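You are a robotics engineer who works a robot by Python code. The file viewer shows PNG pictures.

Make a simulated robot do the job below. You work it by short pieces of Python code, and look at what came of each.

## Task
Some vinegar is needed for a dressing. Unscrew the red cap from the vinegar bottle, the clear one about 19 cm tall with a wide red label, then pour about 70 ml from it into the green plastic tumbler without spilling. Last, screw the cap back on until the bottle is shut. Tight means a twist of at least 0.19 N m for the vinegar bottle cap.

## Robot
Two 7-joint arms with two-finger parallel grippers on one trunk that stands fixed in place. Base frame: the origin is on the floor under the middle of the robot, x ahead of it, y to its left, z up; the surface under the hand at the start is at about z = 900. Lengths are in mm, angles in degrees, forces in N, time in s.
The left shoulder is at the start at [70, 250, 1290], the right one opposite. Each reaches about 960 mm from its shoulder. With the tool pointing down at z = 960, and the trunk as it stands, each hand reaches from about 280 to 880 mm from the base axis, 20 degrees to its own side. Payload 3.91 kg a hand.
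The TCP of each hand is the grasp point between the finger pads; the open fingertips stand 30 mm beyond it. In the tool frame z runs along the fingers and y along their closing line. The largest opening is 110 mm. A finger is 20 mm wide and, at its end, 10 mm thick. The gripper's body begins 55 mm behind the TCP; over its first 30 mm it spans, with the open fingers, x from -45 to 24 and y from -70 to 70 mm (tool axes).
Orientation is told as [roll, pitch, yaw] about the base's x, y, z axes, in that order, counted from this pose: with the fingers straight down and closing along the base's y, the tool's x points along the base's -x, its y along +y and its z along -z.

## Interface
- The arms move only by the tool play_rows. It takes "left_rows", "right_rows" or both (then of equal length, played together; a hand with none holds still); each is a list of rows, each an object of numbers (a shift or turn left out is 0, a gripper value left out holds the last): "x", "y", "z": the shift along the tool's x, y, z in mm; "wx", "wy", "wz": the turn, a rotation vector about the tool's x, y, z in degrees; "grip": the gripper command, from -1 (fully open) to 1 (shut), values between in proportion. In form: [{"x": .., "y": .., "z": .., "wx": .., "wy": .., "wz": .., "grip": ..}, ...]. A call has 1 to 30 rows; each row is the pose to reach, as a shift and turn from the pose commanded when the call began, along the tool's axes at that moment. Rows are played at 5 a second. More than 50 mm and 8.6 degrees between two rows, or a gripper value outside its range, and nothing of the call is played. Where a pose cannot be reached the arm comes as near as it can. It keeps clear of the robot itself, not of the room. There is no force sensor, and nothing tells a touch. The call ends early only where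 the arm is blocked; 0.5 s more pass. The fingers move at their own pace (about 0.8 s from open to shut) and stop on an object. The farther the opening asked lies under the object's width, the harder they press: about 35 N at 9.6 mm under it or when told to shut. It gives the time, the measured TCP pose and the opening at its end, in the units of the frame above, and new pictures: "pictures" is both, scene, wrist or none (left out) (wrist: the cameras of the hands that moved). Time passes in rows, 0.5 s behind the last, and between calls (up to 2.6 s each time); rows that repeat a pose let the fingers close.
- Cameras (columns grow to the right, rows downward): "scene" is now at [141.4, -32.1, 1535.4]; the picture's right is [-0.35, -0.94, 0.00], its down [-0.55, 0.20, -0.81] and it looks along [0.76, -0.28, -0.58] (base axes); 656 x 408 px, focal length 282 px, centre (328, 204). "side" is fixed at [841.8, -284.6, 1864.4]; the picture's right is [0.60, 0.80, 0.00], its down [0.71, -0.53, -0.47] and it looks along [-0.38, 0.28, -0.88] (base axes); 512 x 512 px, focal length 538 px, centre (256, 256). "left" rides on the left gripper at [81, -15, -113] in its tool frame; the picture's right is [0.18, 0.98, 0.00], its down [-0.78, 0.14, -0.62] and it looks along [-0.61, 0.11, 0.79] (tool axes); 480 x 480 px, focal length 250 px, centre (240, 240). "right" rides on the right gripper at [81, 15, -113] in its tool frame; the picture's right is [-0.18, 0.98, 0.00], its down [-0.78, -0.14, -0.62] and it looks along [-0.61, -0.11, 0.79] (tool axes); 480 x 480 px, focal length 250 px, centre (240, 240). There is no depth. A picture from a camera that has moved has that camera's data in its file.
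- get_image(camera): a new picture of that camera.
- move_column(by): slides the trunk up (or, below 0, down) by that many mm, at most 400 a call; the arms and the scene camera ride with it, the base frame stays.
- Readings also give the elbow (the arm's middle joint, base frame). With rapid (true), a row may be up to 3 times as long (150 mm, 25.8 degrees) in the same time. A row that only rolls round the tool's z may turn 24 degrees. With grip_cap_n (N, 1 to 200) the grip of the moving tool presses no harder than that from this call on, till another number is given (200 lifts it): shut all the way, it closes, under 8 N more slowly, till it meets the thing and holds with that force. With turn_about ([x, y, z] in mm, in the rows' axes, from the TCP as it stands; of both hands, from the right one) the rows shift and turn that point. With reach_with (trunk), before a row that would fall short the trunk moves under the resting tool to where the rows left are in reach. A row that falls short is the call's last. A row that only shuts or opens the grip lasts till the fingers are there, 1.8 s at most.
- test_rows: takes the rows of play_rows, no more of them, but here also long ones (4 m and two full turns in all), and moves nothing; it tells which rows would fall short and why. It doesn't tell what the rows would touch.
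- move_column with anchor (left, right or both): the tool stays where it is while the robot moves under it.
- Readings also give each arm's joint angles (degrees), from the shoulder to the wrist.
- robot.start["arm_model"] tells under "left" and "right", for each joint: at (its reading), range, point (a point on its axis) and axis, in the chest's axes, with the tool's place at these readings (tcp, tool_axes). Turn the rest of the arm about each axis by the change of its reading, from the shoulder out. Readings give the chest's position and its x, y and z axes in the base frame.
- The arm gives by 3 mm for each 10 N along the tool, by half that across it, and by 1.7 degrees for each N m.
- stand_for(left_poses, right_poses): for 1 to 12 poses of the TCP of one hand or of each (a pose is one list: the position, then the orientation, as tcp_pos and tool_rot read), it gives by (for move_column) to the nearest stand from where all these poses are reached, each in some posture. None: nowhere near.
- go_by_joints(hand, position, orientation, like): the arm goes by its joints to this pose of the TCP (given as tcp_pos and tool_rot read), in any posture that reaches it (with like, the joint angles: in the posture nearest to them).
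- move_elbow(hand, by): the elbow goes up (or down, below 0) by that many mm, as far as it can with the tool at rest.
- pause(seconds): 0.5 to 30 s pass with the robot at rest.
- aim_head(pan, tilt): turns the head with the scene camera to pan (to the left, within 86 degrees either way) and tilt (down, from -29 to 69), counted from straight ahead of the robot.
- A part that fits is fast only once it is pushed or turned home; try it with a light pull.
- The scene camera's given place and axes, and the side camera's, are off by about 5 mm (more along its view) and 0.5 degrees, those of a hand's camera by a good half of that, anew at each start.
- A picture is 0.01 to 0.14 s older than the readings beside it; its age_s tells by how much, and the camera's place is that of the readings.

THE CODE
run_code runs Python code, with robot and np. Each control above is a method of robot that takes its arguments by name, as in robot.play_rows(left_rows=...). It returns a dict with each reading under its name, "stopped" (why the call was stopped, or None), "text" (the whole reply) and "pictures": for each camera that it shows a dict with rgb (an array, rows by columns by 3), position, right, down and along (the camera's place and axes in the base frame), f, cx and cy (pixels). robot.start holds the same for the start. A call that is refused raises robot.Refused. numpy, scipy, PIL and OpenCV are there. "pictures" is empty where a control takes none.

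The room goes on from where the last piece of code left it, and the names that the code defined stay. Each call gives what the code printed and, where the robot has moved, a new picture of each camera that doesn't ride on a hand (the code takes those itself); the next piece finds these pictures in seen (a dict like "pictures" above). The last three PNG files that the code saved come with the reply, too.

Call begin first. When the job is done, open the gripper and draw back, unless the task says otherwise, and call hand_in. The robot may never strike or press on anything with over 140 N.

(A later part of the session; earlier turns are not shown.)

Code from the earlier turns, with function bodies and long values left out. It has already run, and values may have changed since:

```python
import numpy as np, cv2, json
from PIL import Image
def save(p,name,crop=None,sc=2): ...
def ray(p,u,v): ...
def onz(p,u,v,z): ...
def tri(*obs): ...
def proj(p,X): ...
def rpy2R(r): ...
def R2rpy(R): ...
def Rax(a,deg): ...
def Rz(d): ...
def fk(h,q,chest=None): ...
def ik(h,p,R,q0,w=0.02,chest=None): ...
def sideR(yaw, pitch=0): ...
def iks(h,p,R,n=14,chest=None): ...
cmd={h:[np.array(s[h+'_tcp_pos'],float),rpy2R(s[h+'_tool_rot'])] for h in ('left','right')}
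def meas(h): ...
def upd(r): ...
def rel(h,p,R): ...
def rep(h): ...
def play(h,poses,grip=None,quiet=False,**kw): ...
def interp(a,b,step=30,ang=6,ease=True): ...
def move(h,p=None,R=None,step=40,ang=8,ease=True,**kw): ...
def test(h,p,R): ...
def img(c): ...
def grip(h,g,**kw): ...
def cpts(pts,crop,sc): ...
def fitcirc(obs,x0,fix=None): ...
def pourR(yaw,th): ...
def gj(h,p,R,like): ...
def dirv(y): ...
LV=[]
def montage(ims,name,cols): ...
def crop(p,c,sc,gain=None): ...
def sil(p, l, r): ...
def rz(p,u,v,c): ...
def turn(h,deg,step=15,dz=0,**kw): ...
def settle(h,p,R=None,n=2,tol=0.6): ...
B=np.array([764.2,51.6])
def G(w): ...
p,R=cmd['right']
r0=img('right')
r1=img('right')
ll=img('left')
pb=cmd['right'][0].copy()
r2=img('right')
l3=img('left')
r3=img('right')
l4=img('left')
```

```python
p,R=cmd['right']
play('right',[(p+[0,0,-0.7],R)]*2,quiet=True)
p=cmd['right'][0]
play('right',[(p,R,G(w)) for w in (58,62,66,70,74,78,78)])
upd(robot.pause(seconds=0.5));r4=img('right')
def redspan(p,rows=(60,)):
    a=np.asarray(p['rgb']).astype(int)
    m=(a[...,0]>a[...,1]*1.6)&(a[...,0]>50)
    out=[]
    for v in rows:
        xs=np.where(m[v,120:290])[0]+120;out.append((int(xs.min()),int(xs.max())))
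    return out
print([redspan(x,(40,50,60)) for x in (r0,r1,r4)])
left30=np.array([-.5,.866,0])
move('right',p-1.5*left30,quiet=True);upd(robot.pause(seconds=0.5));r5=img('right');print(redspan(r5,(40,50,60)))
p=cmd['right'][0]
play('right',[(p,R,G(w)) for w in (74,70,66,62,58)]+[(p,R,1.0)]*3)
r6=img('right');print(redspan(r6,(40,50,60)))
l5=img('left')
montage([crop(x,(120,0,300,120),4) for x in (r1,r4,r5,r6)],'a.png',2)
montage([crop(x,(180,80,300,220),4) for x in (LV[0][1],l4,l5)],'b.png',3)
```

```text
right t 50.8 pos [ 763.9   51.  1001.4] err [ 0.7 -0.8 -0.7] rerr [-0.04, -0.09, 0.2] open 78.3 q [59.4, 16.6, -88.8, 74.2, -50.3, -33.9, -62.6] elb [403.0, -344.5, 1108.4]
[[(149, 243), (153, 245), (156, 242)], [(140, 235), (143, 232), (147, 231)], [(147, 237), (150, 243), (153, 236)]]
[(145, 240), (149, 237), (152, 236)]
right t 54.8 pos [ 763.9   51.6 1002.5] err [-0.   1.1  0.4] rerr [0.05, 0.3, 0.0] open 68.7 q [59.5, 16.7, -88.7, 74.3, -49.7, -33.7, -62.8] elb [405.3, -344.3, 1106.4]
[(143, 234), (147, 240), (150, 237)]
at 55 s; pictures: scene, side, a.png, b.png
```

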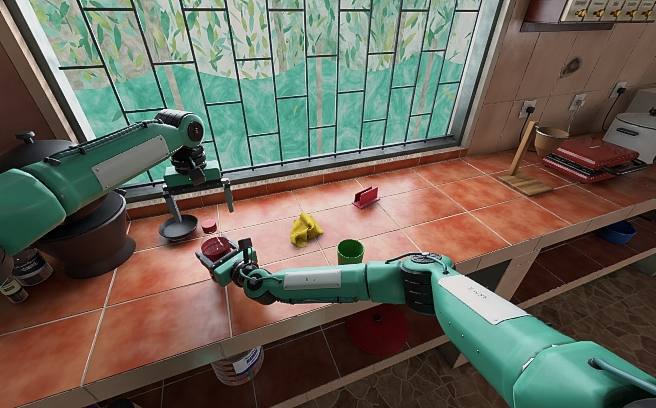

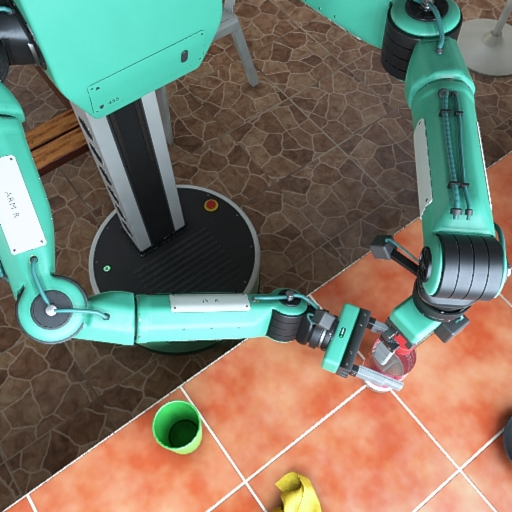

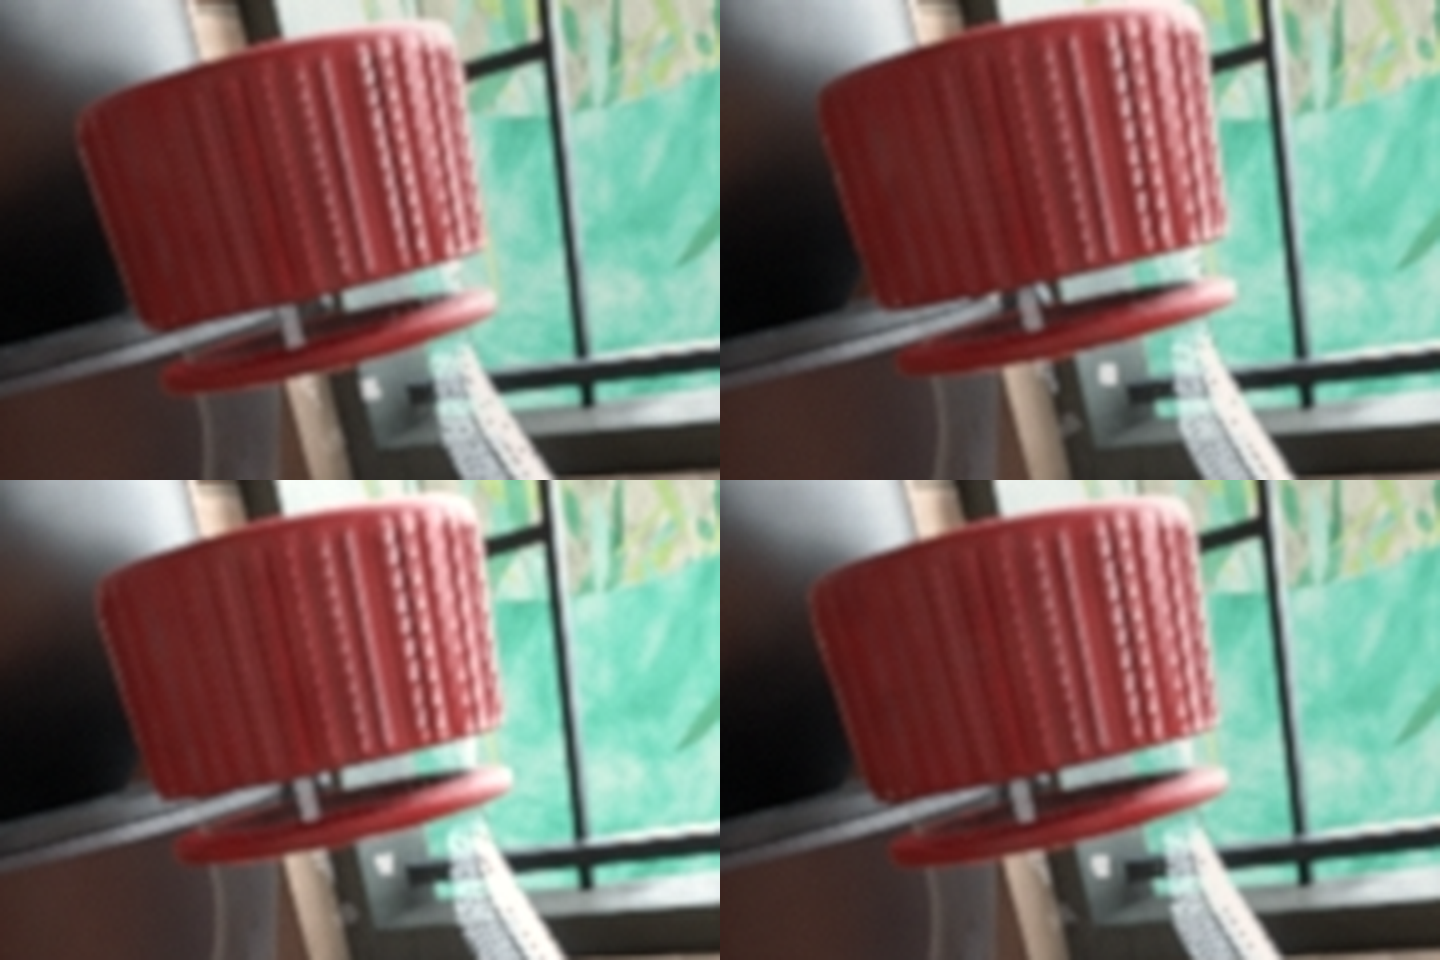

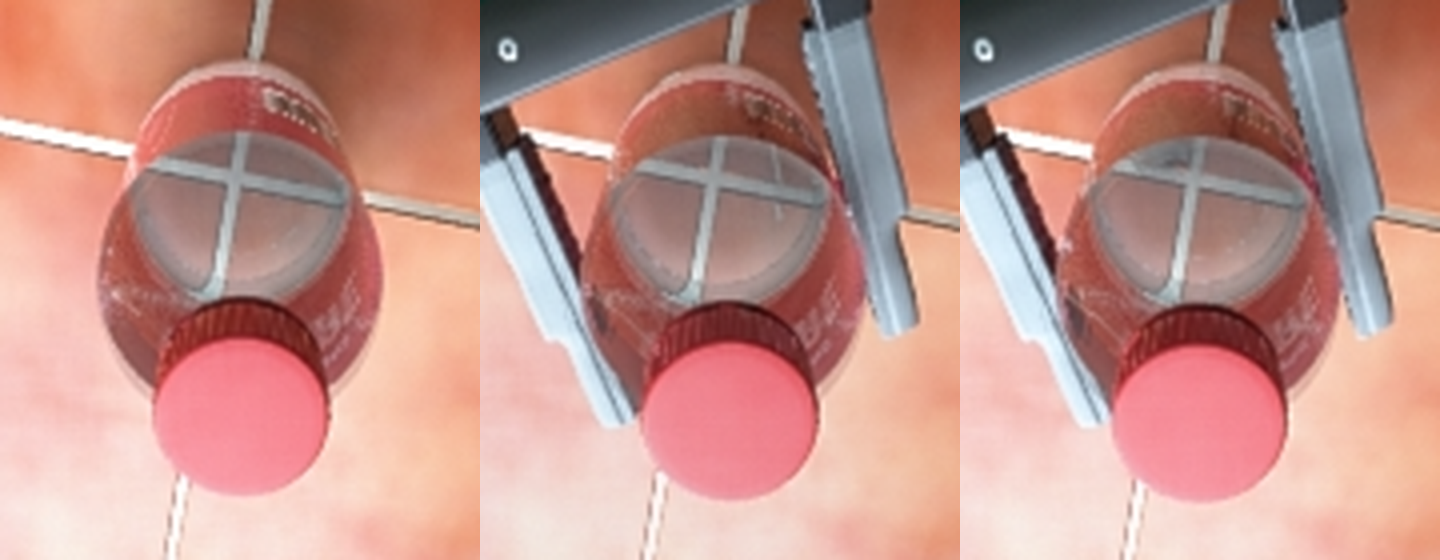

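```python
pr_hold=cmd['right'][0].copy(); Rr_hold=cmd['right'][1].copy(); r_ref=r6
turn('left',-200,step=20,grip=G(60))
la=img('left')
move('left',[766,52,1130],step=10);upd(robot.pause(seconds=0.5));rep('left')
lb=img('left');rb=img('right')
montage([crop(la,(150,80,330,260),4),crop(lb,(150,80,330,260),4)],'a.png',2)
save(rb,'b.png',(60,0,340,160),4)
```

```text
left t 57.5 pos [ 765.9   53.2 1150.4] err [-0.1  1.2  0.4] rerr [0.22, 0.03, -0.1] open 59.6 q [94.2, 7.4, -91.1, 48.7, 93.2, -92.2, -158.8] elb [468.0, 284.1, 1330.3]
left t 58.5 pos [ 764.5   53.5 1131.1] err [-1.5  1.5  1.1] rerr [0.19, -0.07, -0.0] open 59.6 q [92.6, 7.5, -91.2, 49.0, 92.2, -90.9, -158.4] elb [469.2, 281.0, 1317.3]
left t 59.0 pos [ 764.5   53.7 1131.1] err [-1.5  1.7  1.1] rerr [0.22, 0.03, -0.0] open 59.6 q [92.6, 7.5, -91.2, 49.0, 92.2, -90.9, -158.5] elb [469.2, 281.0, 1317.3]
at 59 s; pictures: scene, side, a.png, b.png
```

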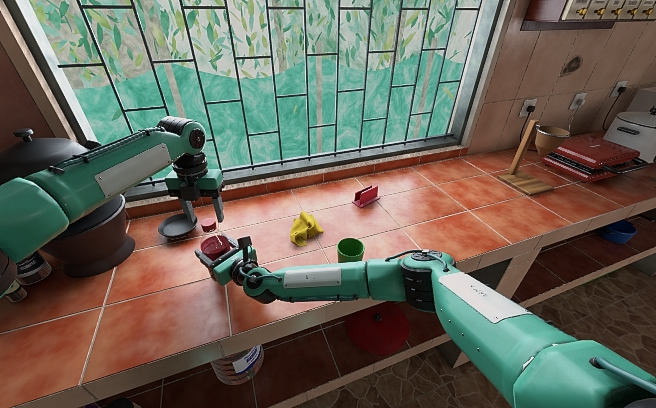

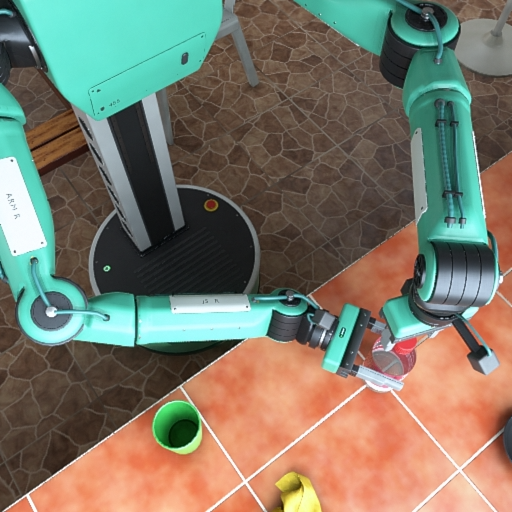

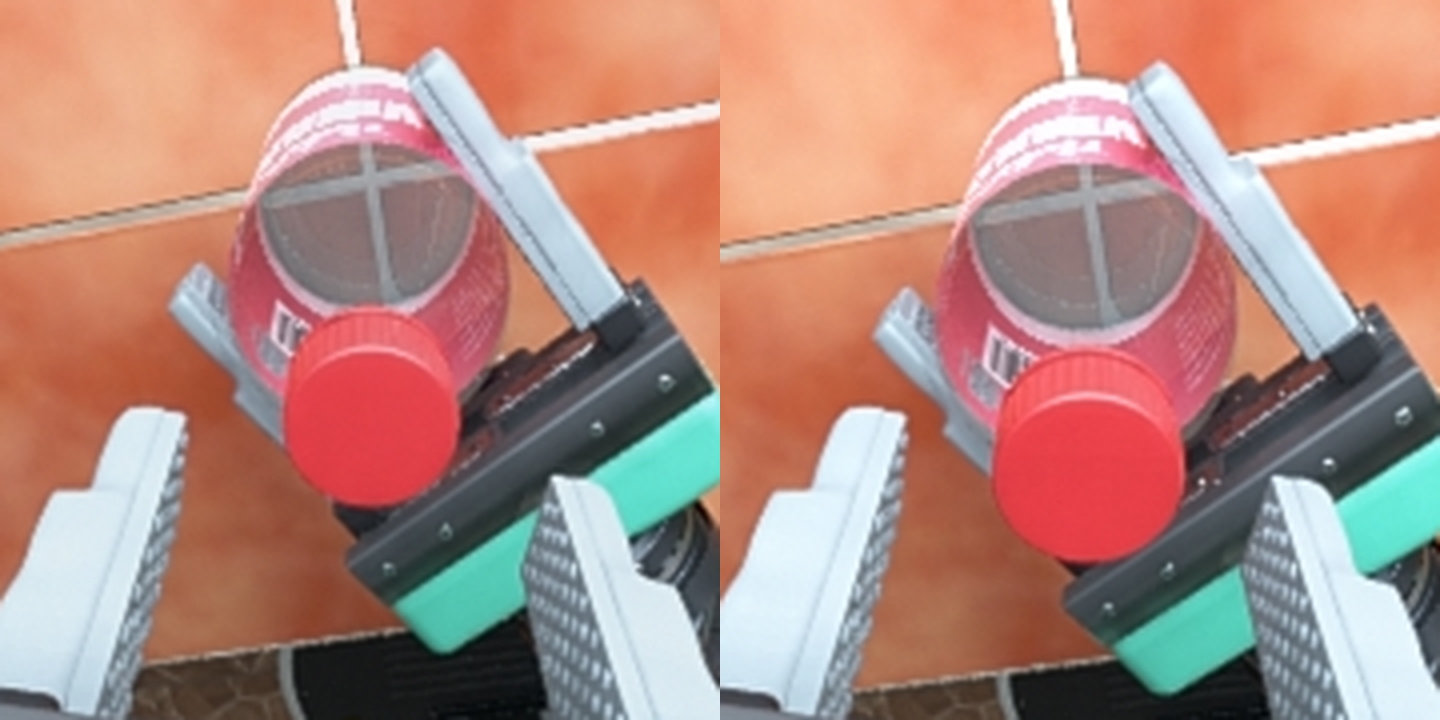

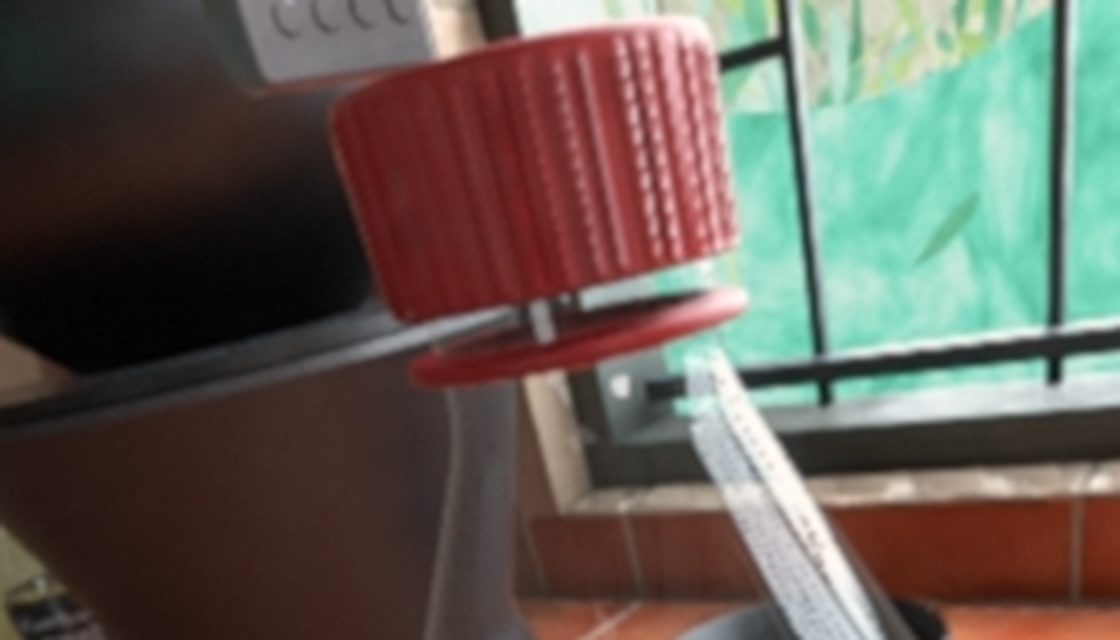

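```python
print(onz(la,150+371/4,80+428/4,1093.6),onz(lb,150+(1089-720)/4,80+479/4,1093.6))
move('left',[766,51.5,1109.5],step=8);upd(robot.pause(seconds=0.5));rep('left')
lc=img('left');rc=img('right')
def overlay(p,pts,c,sc,col=(0,255,255)):
    im=np.array(crop(p,c,sc))
    for q in proj(p,np.array(pts)):
        cv2.circle(im,(int(round((q[0]-c[0])*sc)),int(round((q[1]-c[1])*sc))),2,col,-1)
    return Image.fromarray(im)
def circ(c,r,n=36,R=np.eye(3)):
    a=np.linspace(0,2*np.pi,n,endpoint=False)
    return np.array(c)+(R@np.stack([r*np.cos(a),r*np.sin(a),0*a])).T
pm,Rm=meas('left')
tips=[pm+Rm@np.array([x,y,30]) for x in (-10,10) for y in (-29.8,29.8)]
overlay(lc,list(circ([765.2,51.6,1093.6],16.5))+tips,(160,120,320,280),6).save('a.png')
overlay(rc,tips+list(circ([765.2,51.6,1079],16.5)),(60,0,340,160),4).save('b.png')
```

```text
[ 765.9   51.9 1093.6] [ 765.2   51.2 1093.6]
left t 60.0 pos [ 765.8   51.9 1110.6] err [-0.2  0.4  1.1] rerr [0.22, 0.03, -0.0] open 59.6 q [90.9, 7.3, -91.3, 48.7, 91.2, -89.6, -158.6] elb [468.0, 280.6, 1307.5]
left t 60.5 pos [ 765.8   51.9 1110.7] err [-0.2  0.4  1.2] rerr [0.22, 0.03, -0.0] open 59.6 q [90.9, 7.3, -91.3, 48.7, 91.2, -89.6, -158.6] elb [468.0, 280.6, 1307.5]
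at 61 s; pictures: scene, side, a.png, b.png
```

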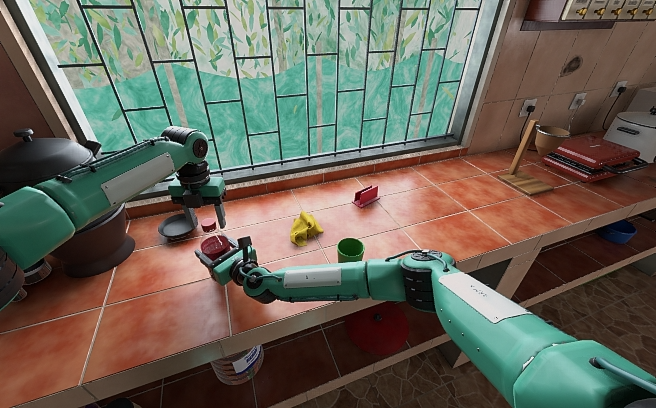

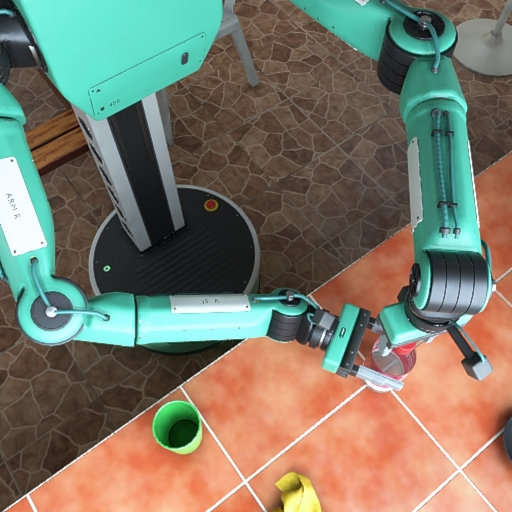

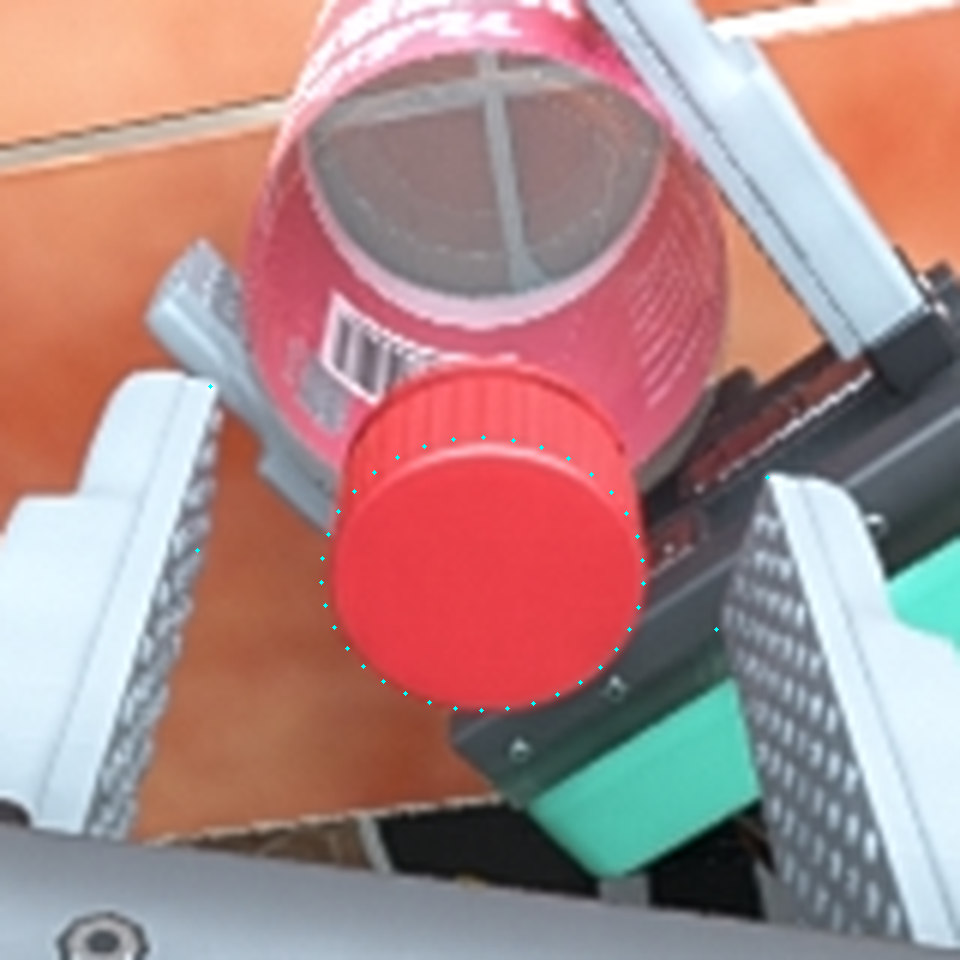

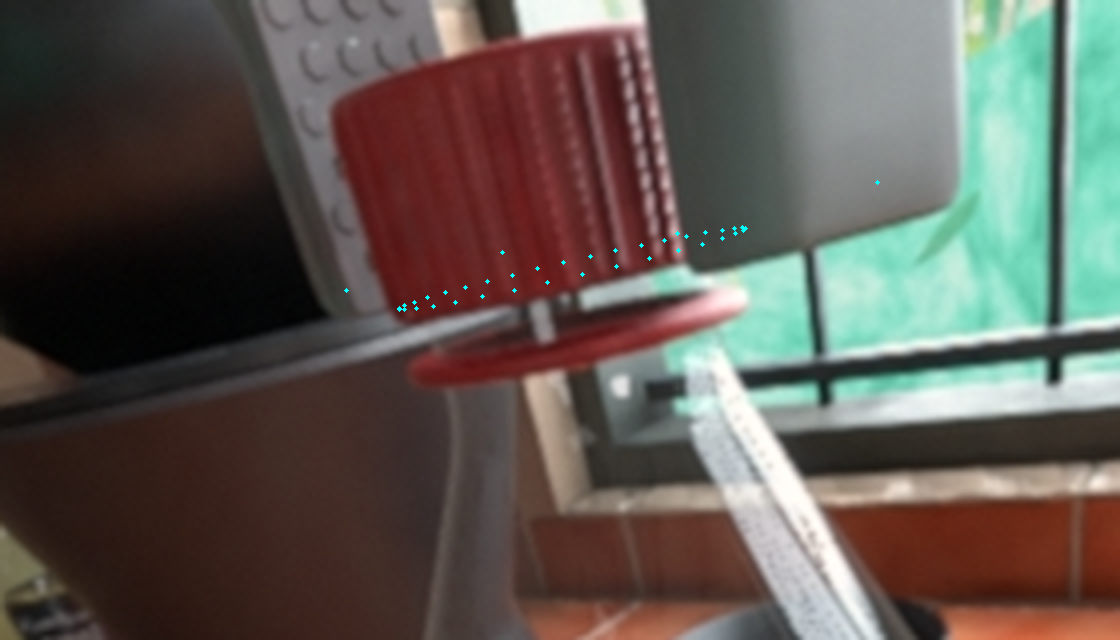

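```python
p,R=cmd['left'];p=p+[0,0,0.5]
play('left',[(p,R,G(w)) for w in (50,42,38,34,30,26,22)]+[(p,R,1.0)]*3)
ld=img('left');rd=img('right');rep('right')
pl_cap0=cmd['left'][0].copy();Rl_cap0=cmd['left'][1].copy()
def capyaw(): return R2rpy(cmd['left'][1])[2]
for d in (2,2,2,4,10):
    turn('left',d,step=2 if d<10 else 5)
turn('left',50,step=8,dz=0.5);rep('right')
le=img('left');re_=img('right')
montage([crop(x,(160,120,320,280),4) for x in (ld,le)],'a.png',2)
montage([crop(x,(100,0,340,280),3) for x in (rd,re_)],'b.png',2)
```

```text
left t 63.1 pos [ 766.1   51.  1112.4] err [ 0.1 -0.5  2.4] rerr [0.09, -0.03, -0.0] open 32.5 q [90.9, 7.5, -91.1, 49.1, 91.1, -89.6, -158.4] elb [470.1, 278.8, 1304.0]
right t 63.1 pos [ 764.    52.  1002.5] err [0.1 1.5 0.4] rerr [-0.13, 0.27, 0.1] open 68.7 q [60.4, 16.9, -89.4, 75.0, -48.5, -34.1, -63.4] elb [407.6, -346.7, 1106.6]
left t 63.8 pos [ 766.    51.1 1112.4] err [ 0.  -0.4  2.4] rerr [0.06, -0.13, -0.7] open 32.5 q [90.9, 7.6, -91.1, 49.4, 91.0, -89.5, -156.9] elb [469.2, 282.9, 1309.4]
left t 64.2 pos [ 765.7   50.8 1112.4] err [-0.3 -0.7  2.4] rerr [0.14, -0.25, -0.6] open 32.5 q [90.9, 7.6, -91.0, 49.5, 90.8, -89.6, -154.8] elb [469.2, 282.9, 1309.4]
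left t 64.7 pos [ 765.6   50.9 1112.5] err [-0.4 -0.6  2.5] rerr [0.24, -0.27, -0.8] open 32.5 q [90.8, 7.7, -90.9, 49.6, 90.7, -89.6, -152.9] elb [467.7, 283.1, 1304.1]
left t 65.3 pos [ 765.8   50.7 1112.5] err [-0.2 -0.8  2.5] rerr [0.08, -0.12, -0.8] open 32.5 q [90.7, 7.5, -90.7, 49.3, 90.6, -89.8, -149.0] elb [470.8, 284.6, 1306.0]
left t 66.0 pos [ 764.7   51.6 1111.2] err [-1.3  0.1  1.2] rerr [0.1, -0.3, -0.4] open 32.5 q [91.1, 7.6, -91.8, 49.5, 91.5, -89.2, -138.5] elb [469.5, 281.1, 1309.5]
left t 67.8 pos [ 765.1   52.5 1110.7] err [-0.9  1.   0.2] rerr [0.14, 0.01, 0.0] open 32.5 q [89.9, 7.5, -89.9, 49.2, 89.6, -89.9, -88.4] elb [468.8, 282.9, 1307.7]
right t 67.8 pos [ 764.2   51.5 1002.5] err [0.3 1.  0.4] rerr [-0.08, 0.07, 0.1] open 68.7 q [59.8, 16.7, -89.3, 74.1, -50.1, -33.9, -62.2] elb [405.6, -345.0, 1110.3]
at 68 s; pictures: scene, side, a.png, b.png
```

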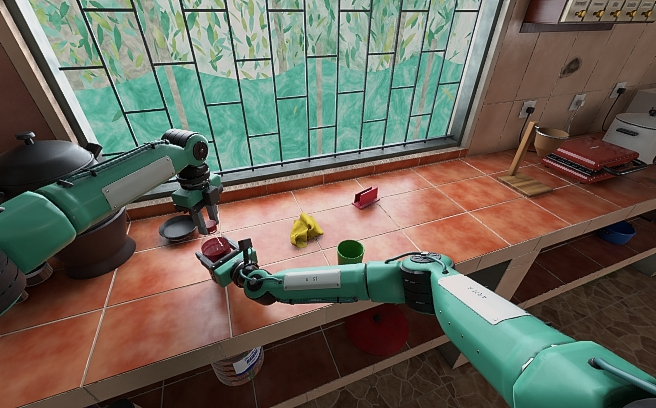

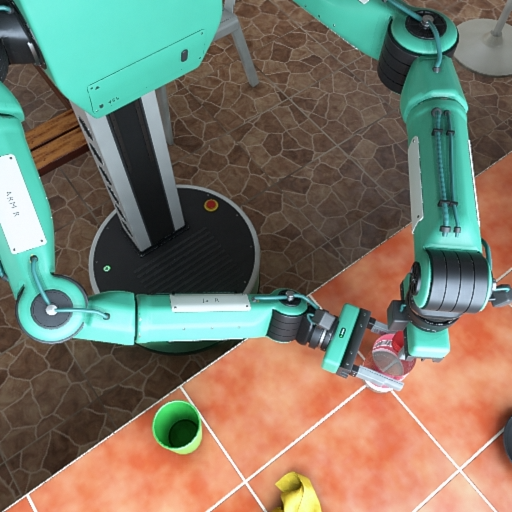

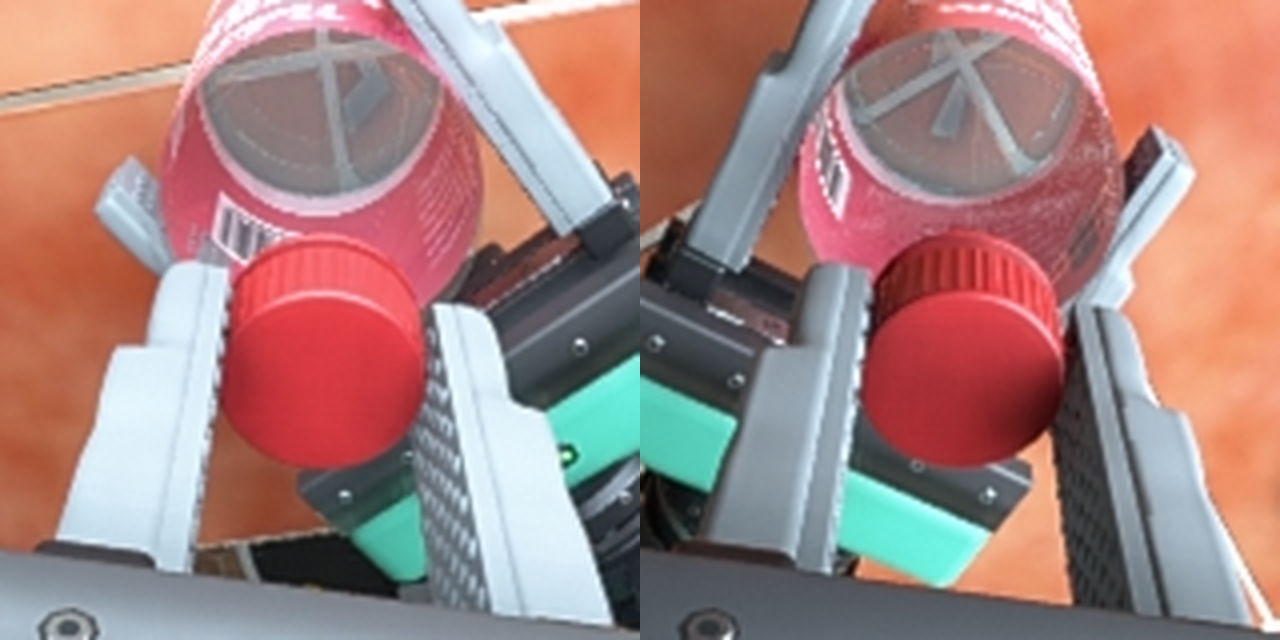

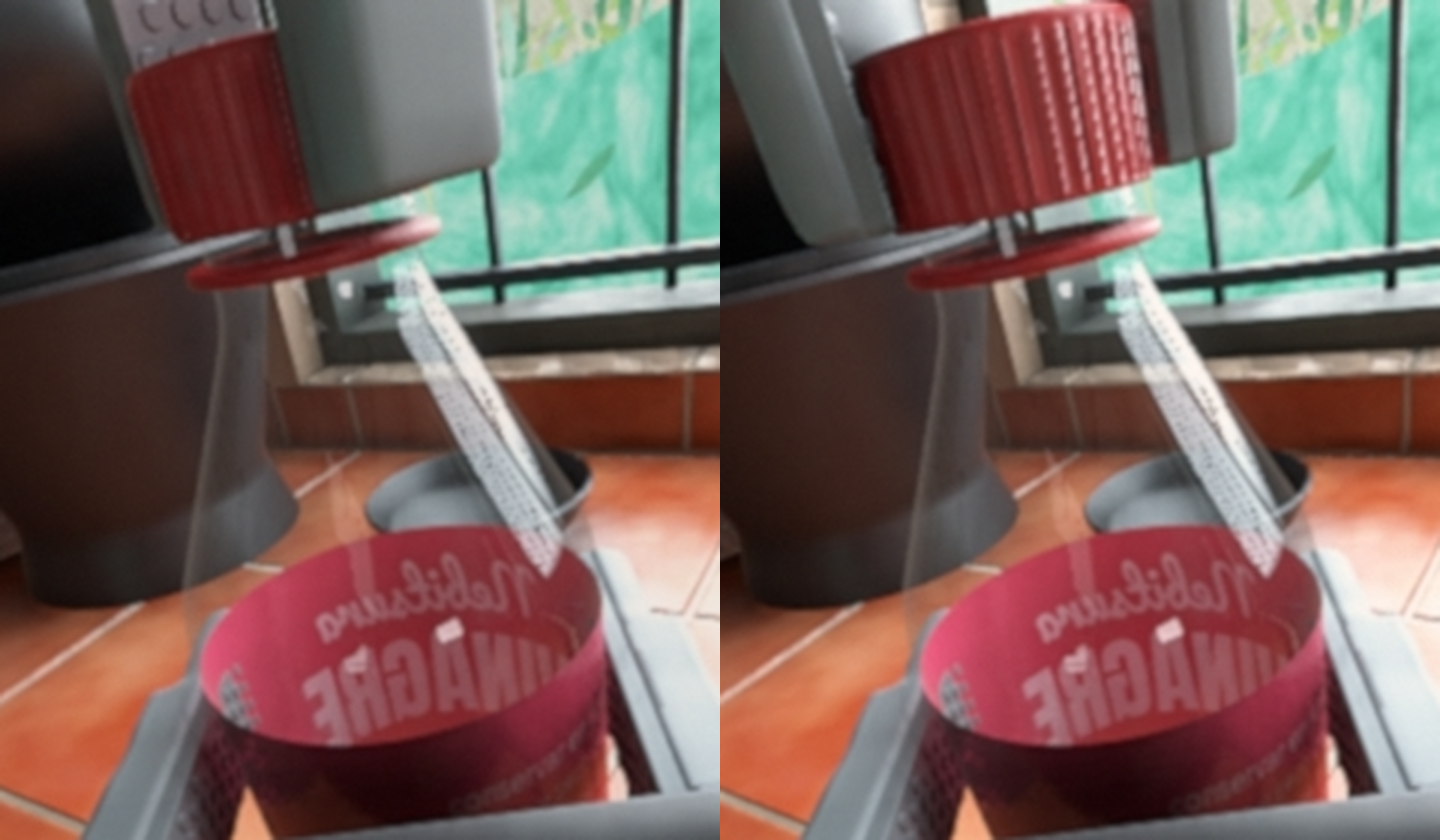

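```python
tot=70;RS=[(0,rd),(70,re_)]
for d in (65,65,65,60):
    turn('left',d,step=11,dz=d*3.8/360);tot+=d
    RS.append((tot,img('right')))
rep('right')
montage([crop(x,(120,0,300,120),2.7) for _,x in RS],'a.png',3)
save(img('left'),'b.png',(160,120,320,280),4)
```

```text
left t 69.5 pos [ 764.9   51.  1113.2] err [-1.1 -0.5  2. ] rerr [-0.08, 0.18, 0.2] open 32.5 q [89.7, 7.5, -88.8, 49.0, 89.0, -90.5, -23.2] elb [469.3, 281.9, 1304.2]
left t 71.1 pos [ 765.3   50.7 1113.1] err [-0.7 -0.8  1.2] rerr [-0.2, 0.3, 0.2] open 32.5 q [89.9, 7.4, -89.2, 48.7, 89.5, -90.5, 41.5] elb [468.9, 280.2, 1306.8]
left t 72.6 pos [ 764.6   50.4 1115.3] err [-1.4 -1.1  2.7] rerr [-0.13, -0.05, 0.2] open 32.5 q [90.0, 7.5, -89.4, 49.1, 89.5, -90.2, 106.8] elb [469.1, 280.5, 1308.4]
left t 74.5 pos [ 766.1   51.3 1115. ] err [ 0.1 -0.2  1.8] rerr [0.08, 0.06, 0.1] open 32.5 q [89.7, 7.3, -89.2, 48.7, 89.1, -90.3, 166.5] elb [466.4, 281.3, 1305.3]
right t 74.5 pos [ 764.9   51.3 1003.3] err [1.  0.8 1.2] rerr [-0.09, 0.29, 0.1] open 68.7 q [59.7, 16.6, -89.3, 74.0, -49.9, -33.9, -62.3] elb [405.2, -346.3, 1113.9]
at 74 s; pictures: scene, side, a.png, b.png
```

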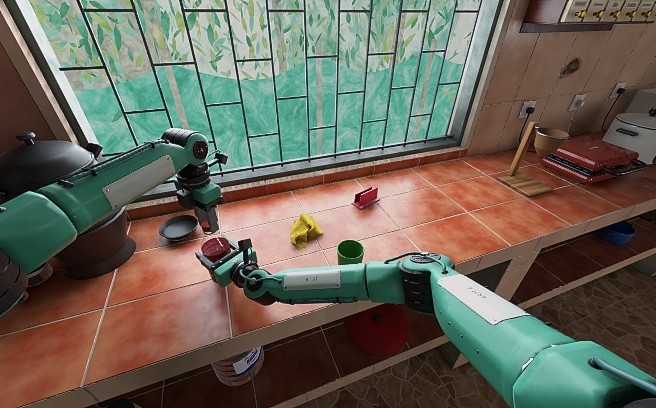

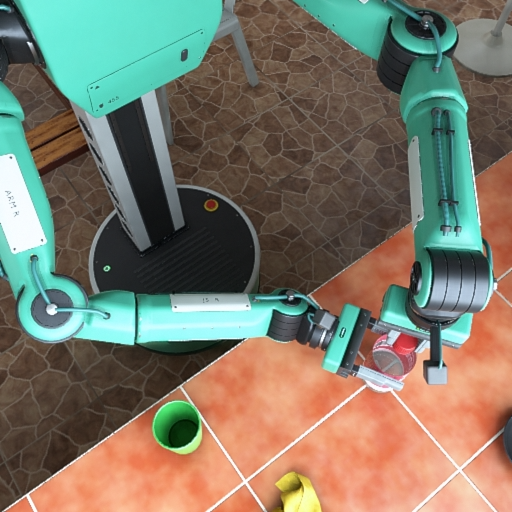

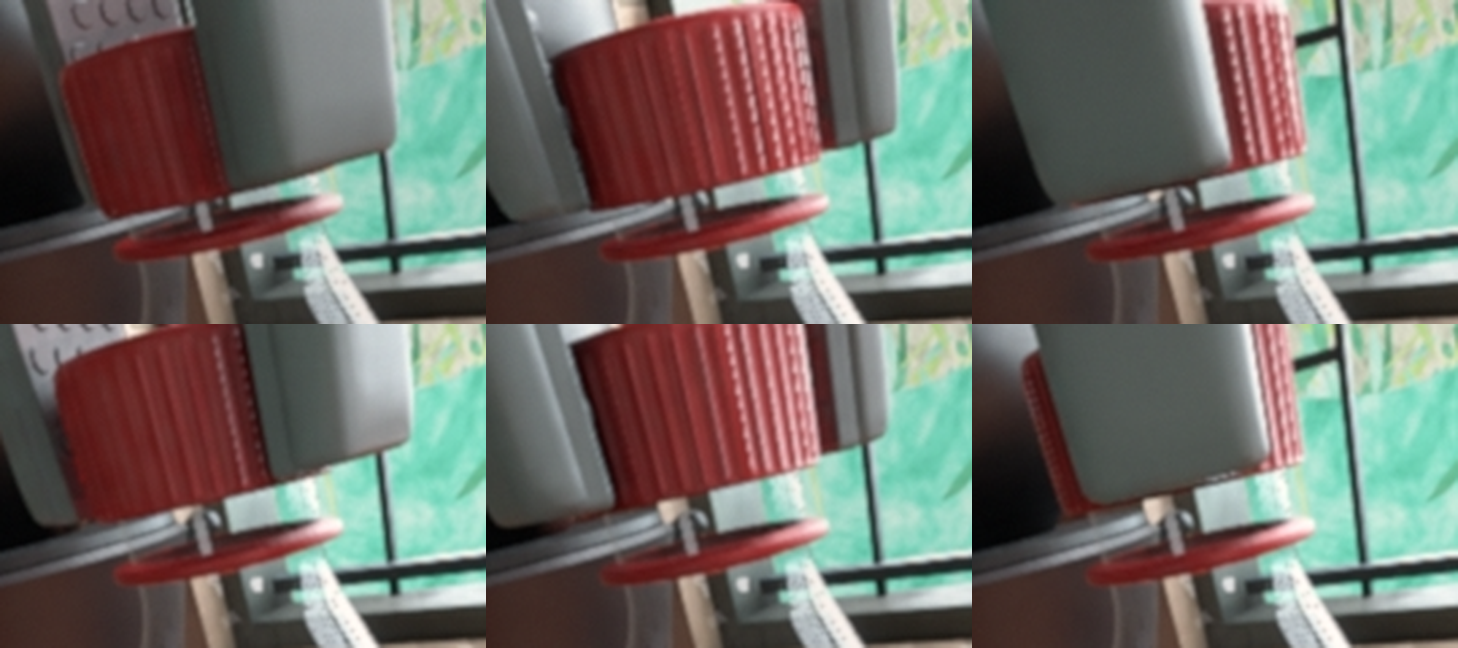

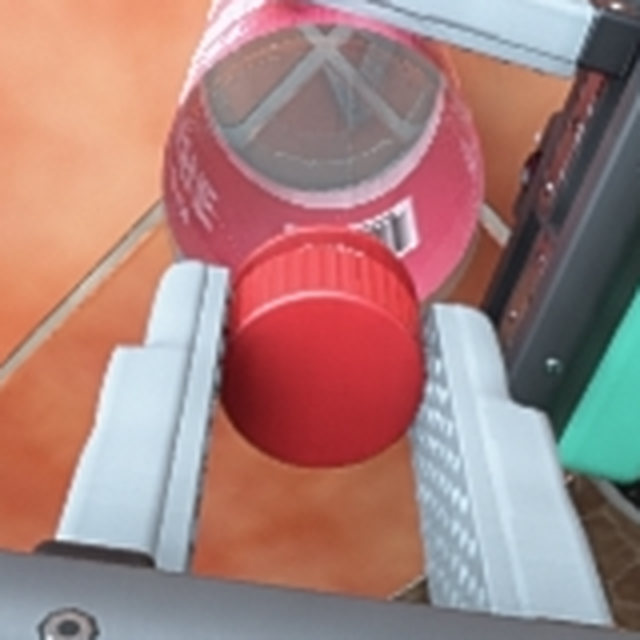

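```python
pl_325=cmd['left'][0].copy();Rl_325=cmd['left'][1].copy()
move('left',pl_325+[0,0,3],step=1.5);upd(robot.pause(seconds=0.5));rep('left');rep('right')
rf=img('right')
montage([crop(x,(120,0,300,120),4) for x in (RS[-1][1],rf)],'a.png',2)
```

```text
left t 75.1 pos [ 765.7   52.  1118.2] err [-0.3  0.5  2. ] rerr [0.14, -0.02, -0.0] open 32.5 q [89.9, 7.5, -89.1, 49.1, 89.1, -90.4, 166.6] elb [470.8, 283.1, 1307.2]
left t 75.6 pos [ 765.7   51.9 1118.2] err [-0.3  0.4  2. ] rerr [0.14, -0.02, -0.0] open 32.5 q [89.9, 7.5, -89.1, 49.1, 89.1, -90.5, 166.6] elb [470.8, 283.1, 1307.2]
right t 75.6 pos [ 764.7   51.1 1003.2] err [0.8 0.6 1.1] rerr [-0.02, 0.3, 0.0] open 68.7 q [59.7, 16.6, -89.2, 74.0, -50.2, -33.9, -62.1] elb [405.2, -342.5, 1109.2]
at 76 s; pictures: scene, side, a.png
```

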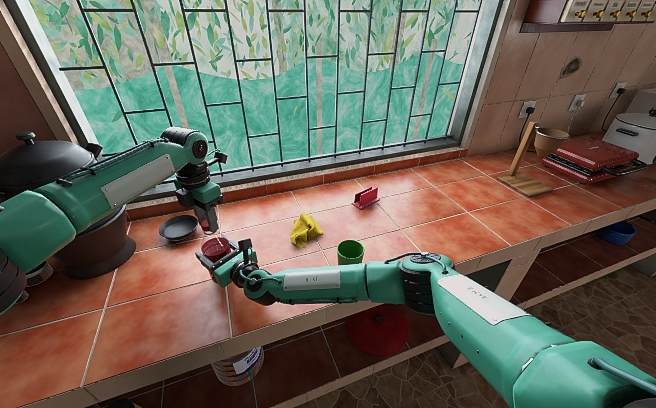

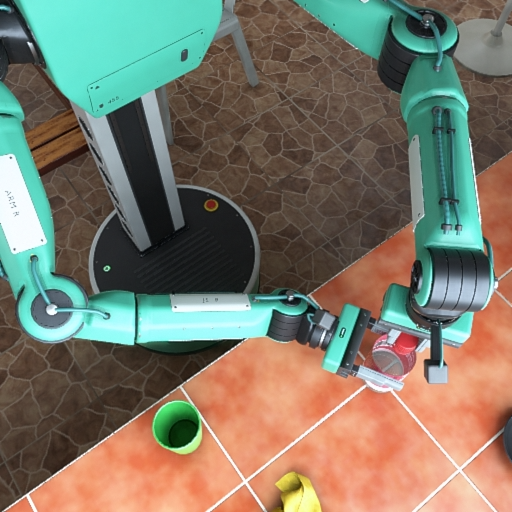

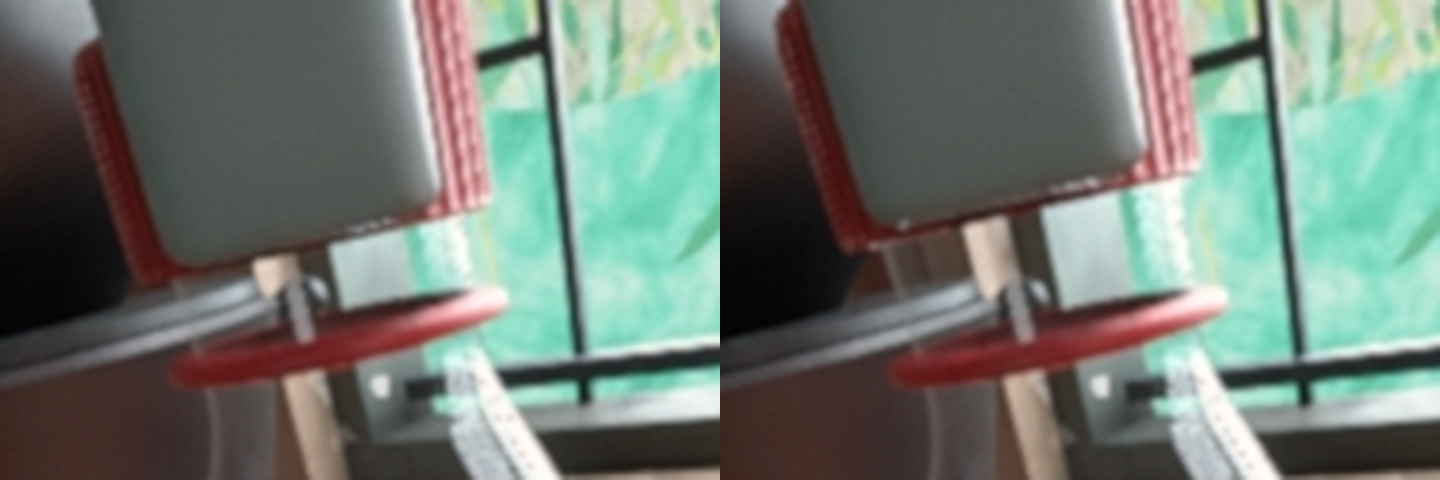

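```python
move('left',pl_325+[0,0,12],step=4);rg1=img('right')
move('left',pl_325+[0,0,40],step=10);upd(robot.pause(seconds=0.5));rep('left');rep('right')
rg=img('right');lg=img('left')
montage([crop(x,(120,0,300,120),4) for x in (rg1,rg)],'a.png',2)
save(lg,'b.png',(160,90,320,280),5)
```

```text
left t 76.9 pos [ 765.2   51.3 1127.3] err [-0.8 -0.2  2.1] rerr [0.14, -0.02, -0.0] open 32.5 q [90.5, 7.5, -88.7, 49.2, 89.2, -91.2, 166.7] elb [469.8, 280.5, 1311.7]
left t 78.4 pos [ 764.9   52.2 1153.7] err [-1.1  0.7  0.5] rerr [0.14, -0.02, -0.0] open 32.5 q [92.3, 7.4, -87.4, 49.0, 89.6, -93.5, 166.6] elb [471.2, 280.2, 1323.9]
left t 78.9 pos [ 765.    51.7 1153.8] err [-1.   0.2  0.6] rerr [0.14, -0.02, -0.0] open 32.5 q [92.3, 7.4, -87.4, 48.9, 89.5, -93.5, 166.6] elb [468.7, 280.4, 1323.0]
right t 78.9 pos [ 764.7   51.1 1003.3] err [0.8 0.6 1.2] rerr [-0.0, 0.1, 0.1] open 68.7 q [59.7, 16.6, -89.2, 74.0, -50.2, -33.9, -62.1] elb [405.2, -342.5, 1109.2]
at 79 s; pictures: scene, side, a.png, b.png
```

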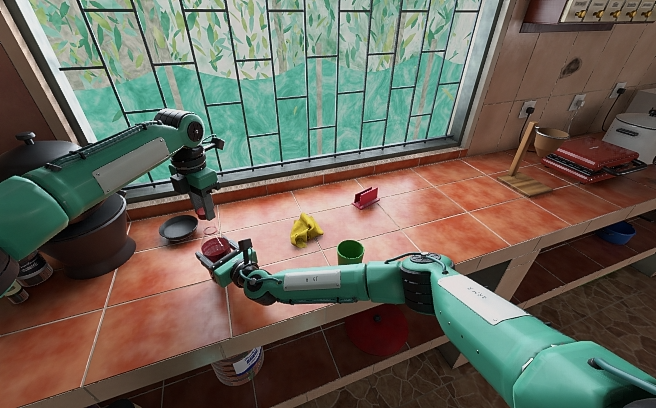

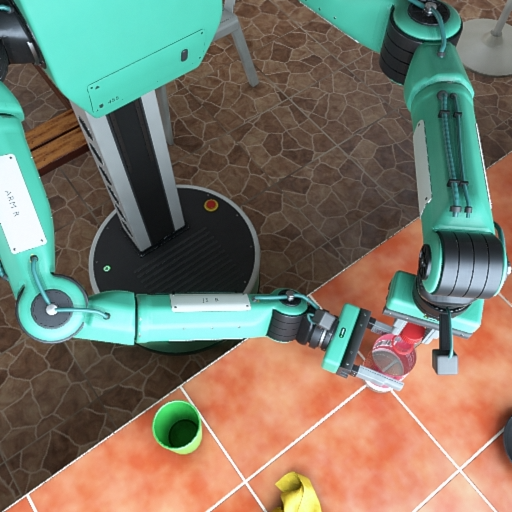

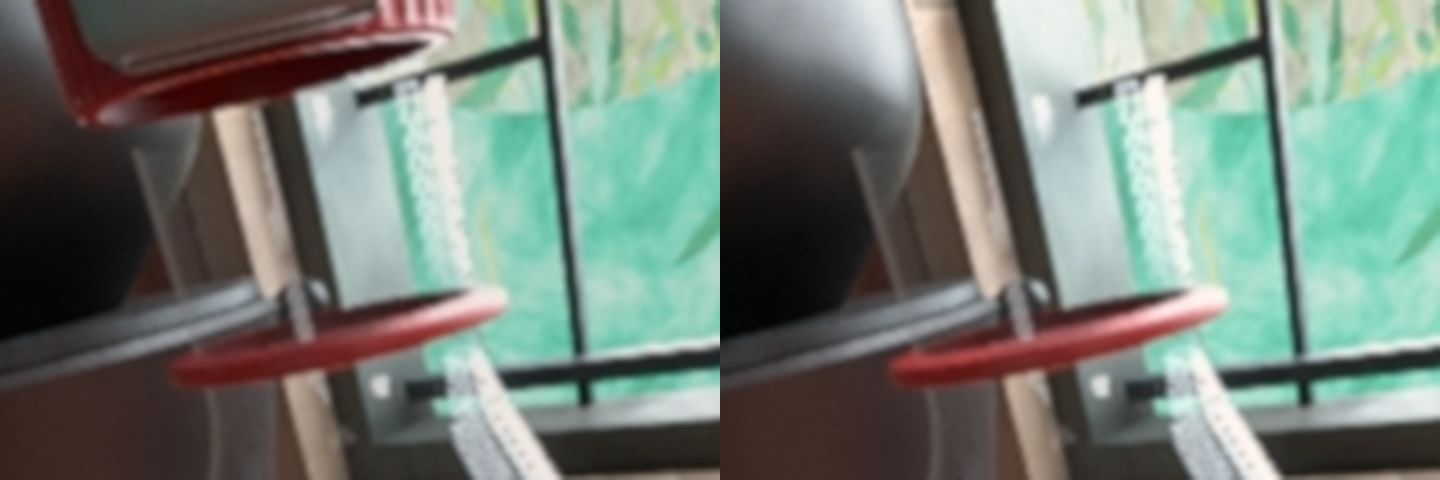

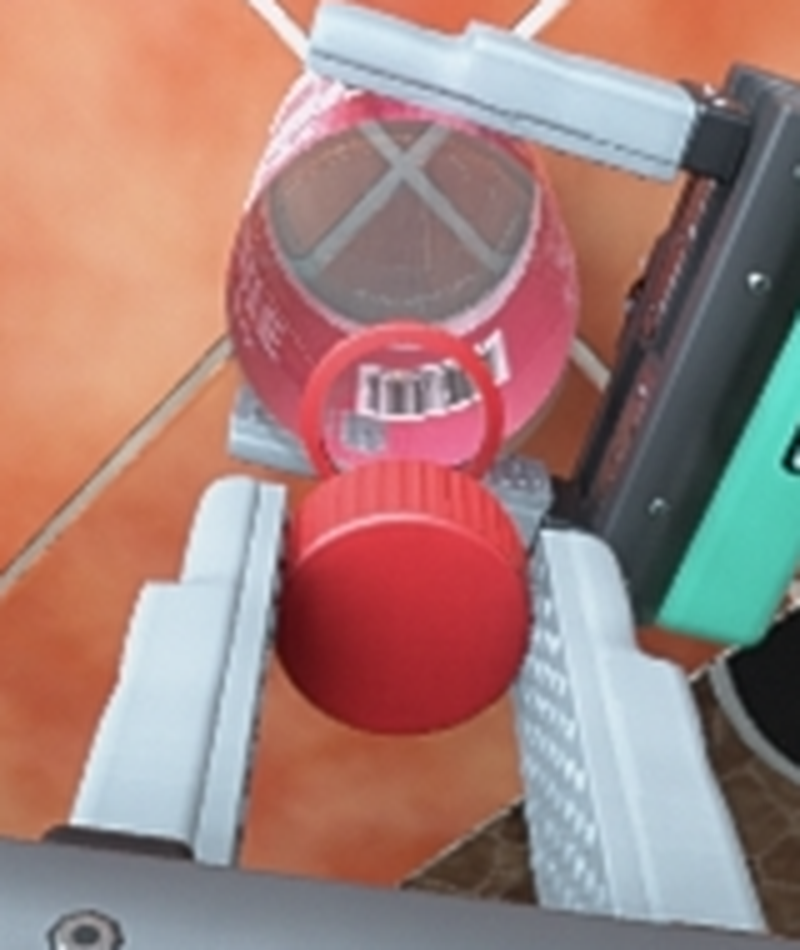

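```python
c=np.array([765.2,51.4])
for pt in [(855-720,150),(895-720,290),(1163-720,75),(1193-720,285),(890-720,372),(1229-720,298),(930-720,395),(940-720,470)]:
    print(pt,rz(rg,120+pt[0]/4,pt[1]/4,c))
save(rg,'a.png',(140,80,330,280),6)
crop(lg,(190,90,290,190),10).save('b.png')
```

```text
(135, 150) (14.6, 1090.4)
(175, 290) (14.8, 1080.2)
(443, 75) (-13.0, 1090.6)
(473, 285) (-12.7, 1075.3)
(170, 372) (17.6, 1074.1)
(509, 298) (-16.0, 1073.7)
(210, 395) (14.6, 1071.5)
(220, 470) (15.9, 1064.9)
at 79 s; pictures: a.png, b.png
```

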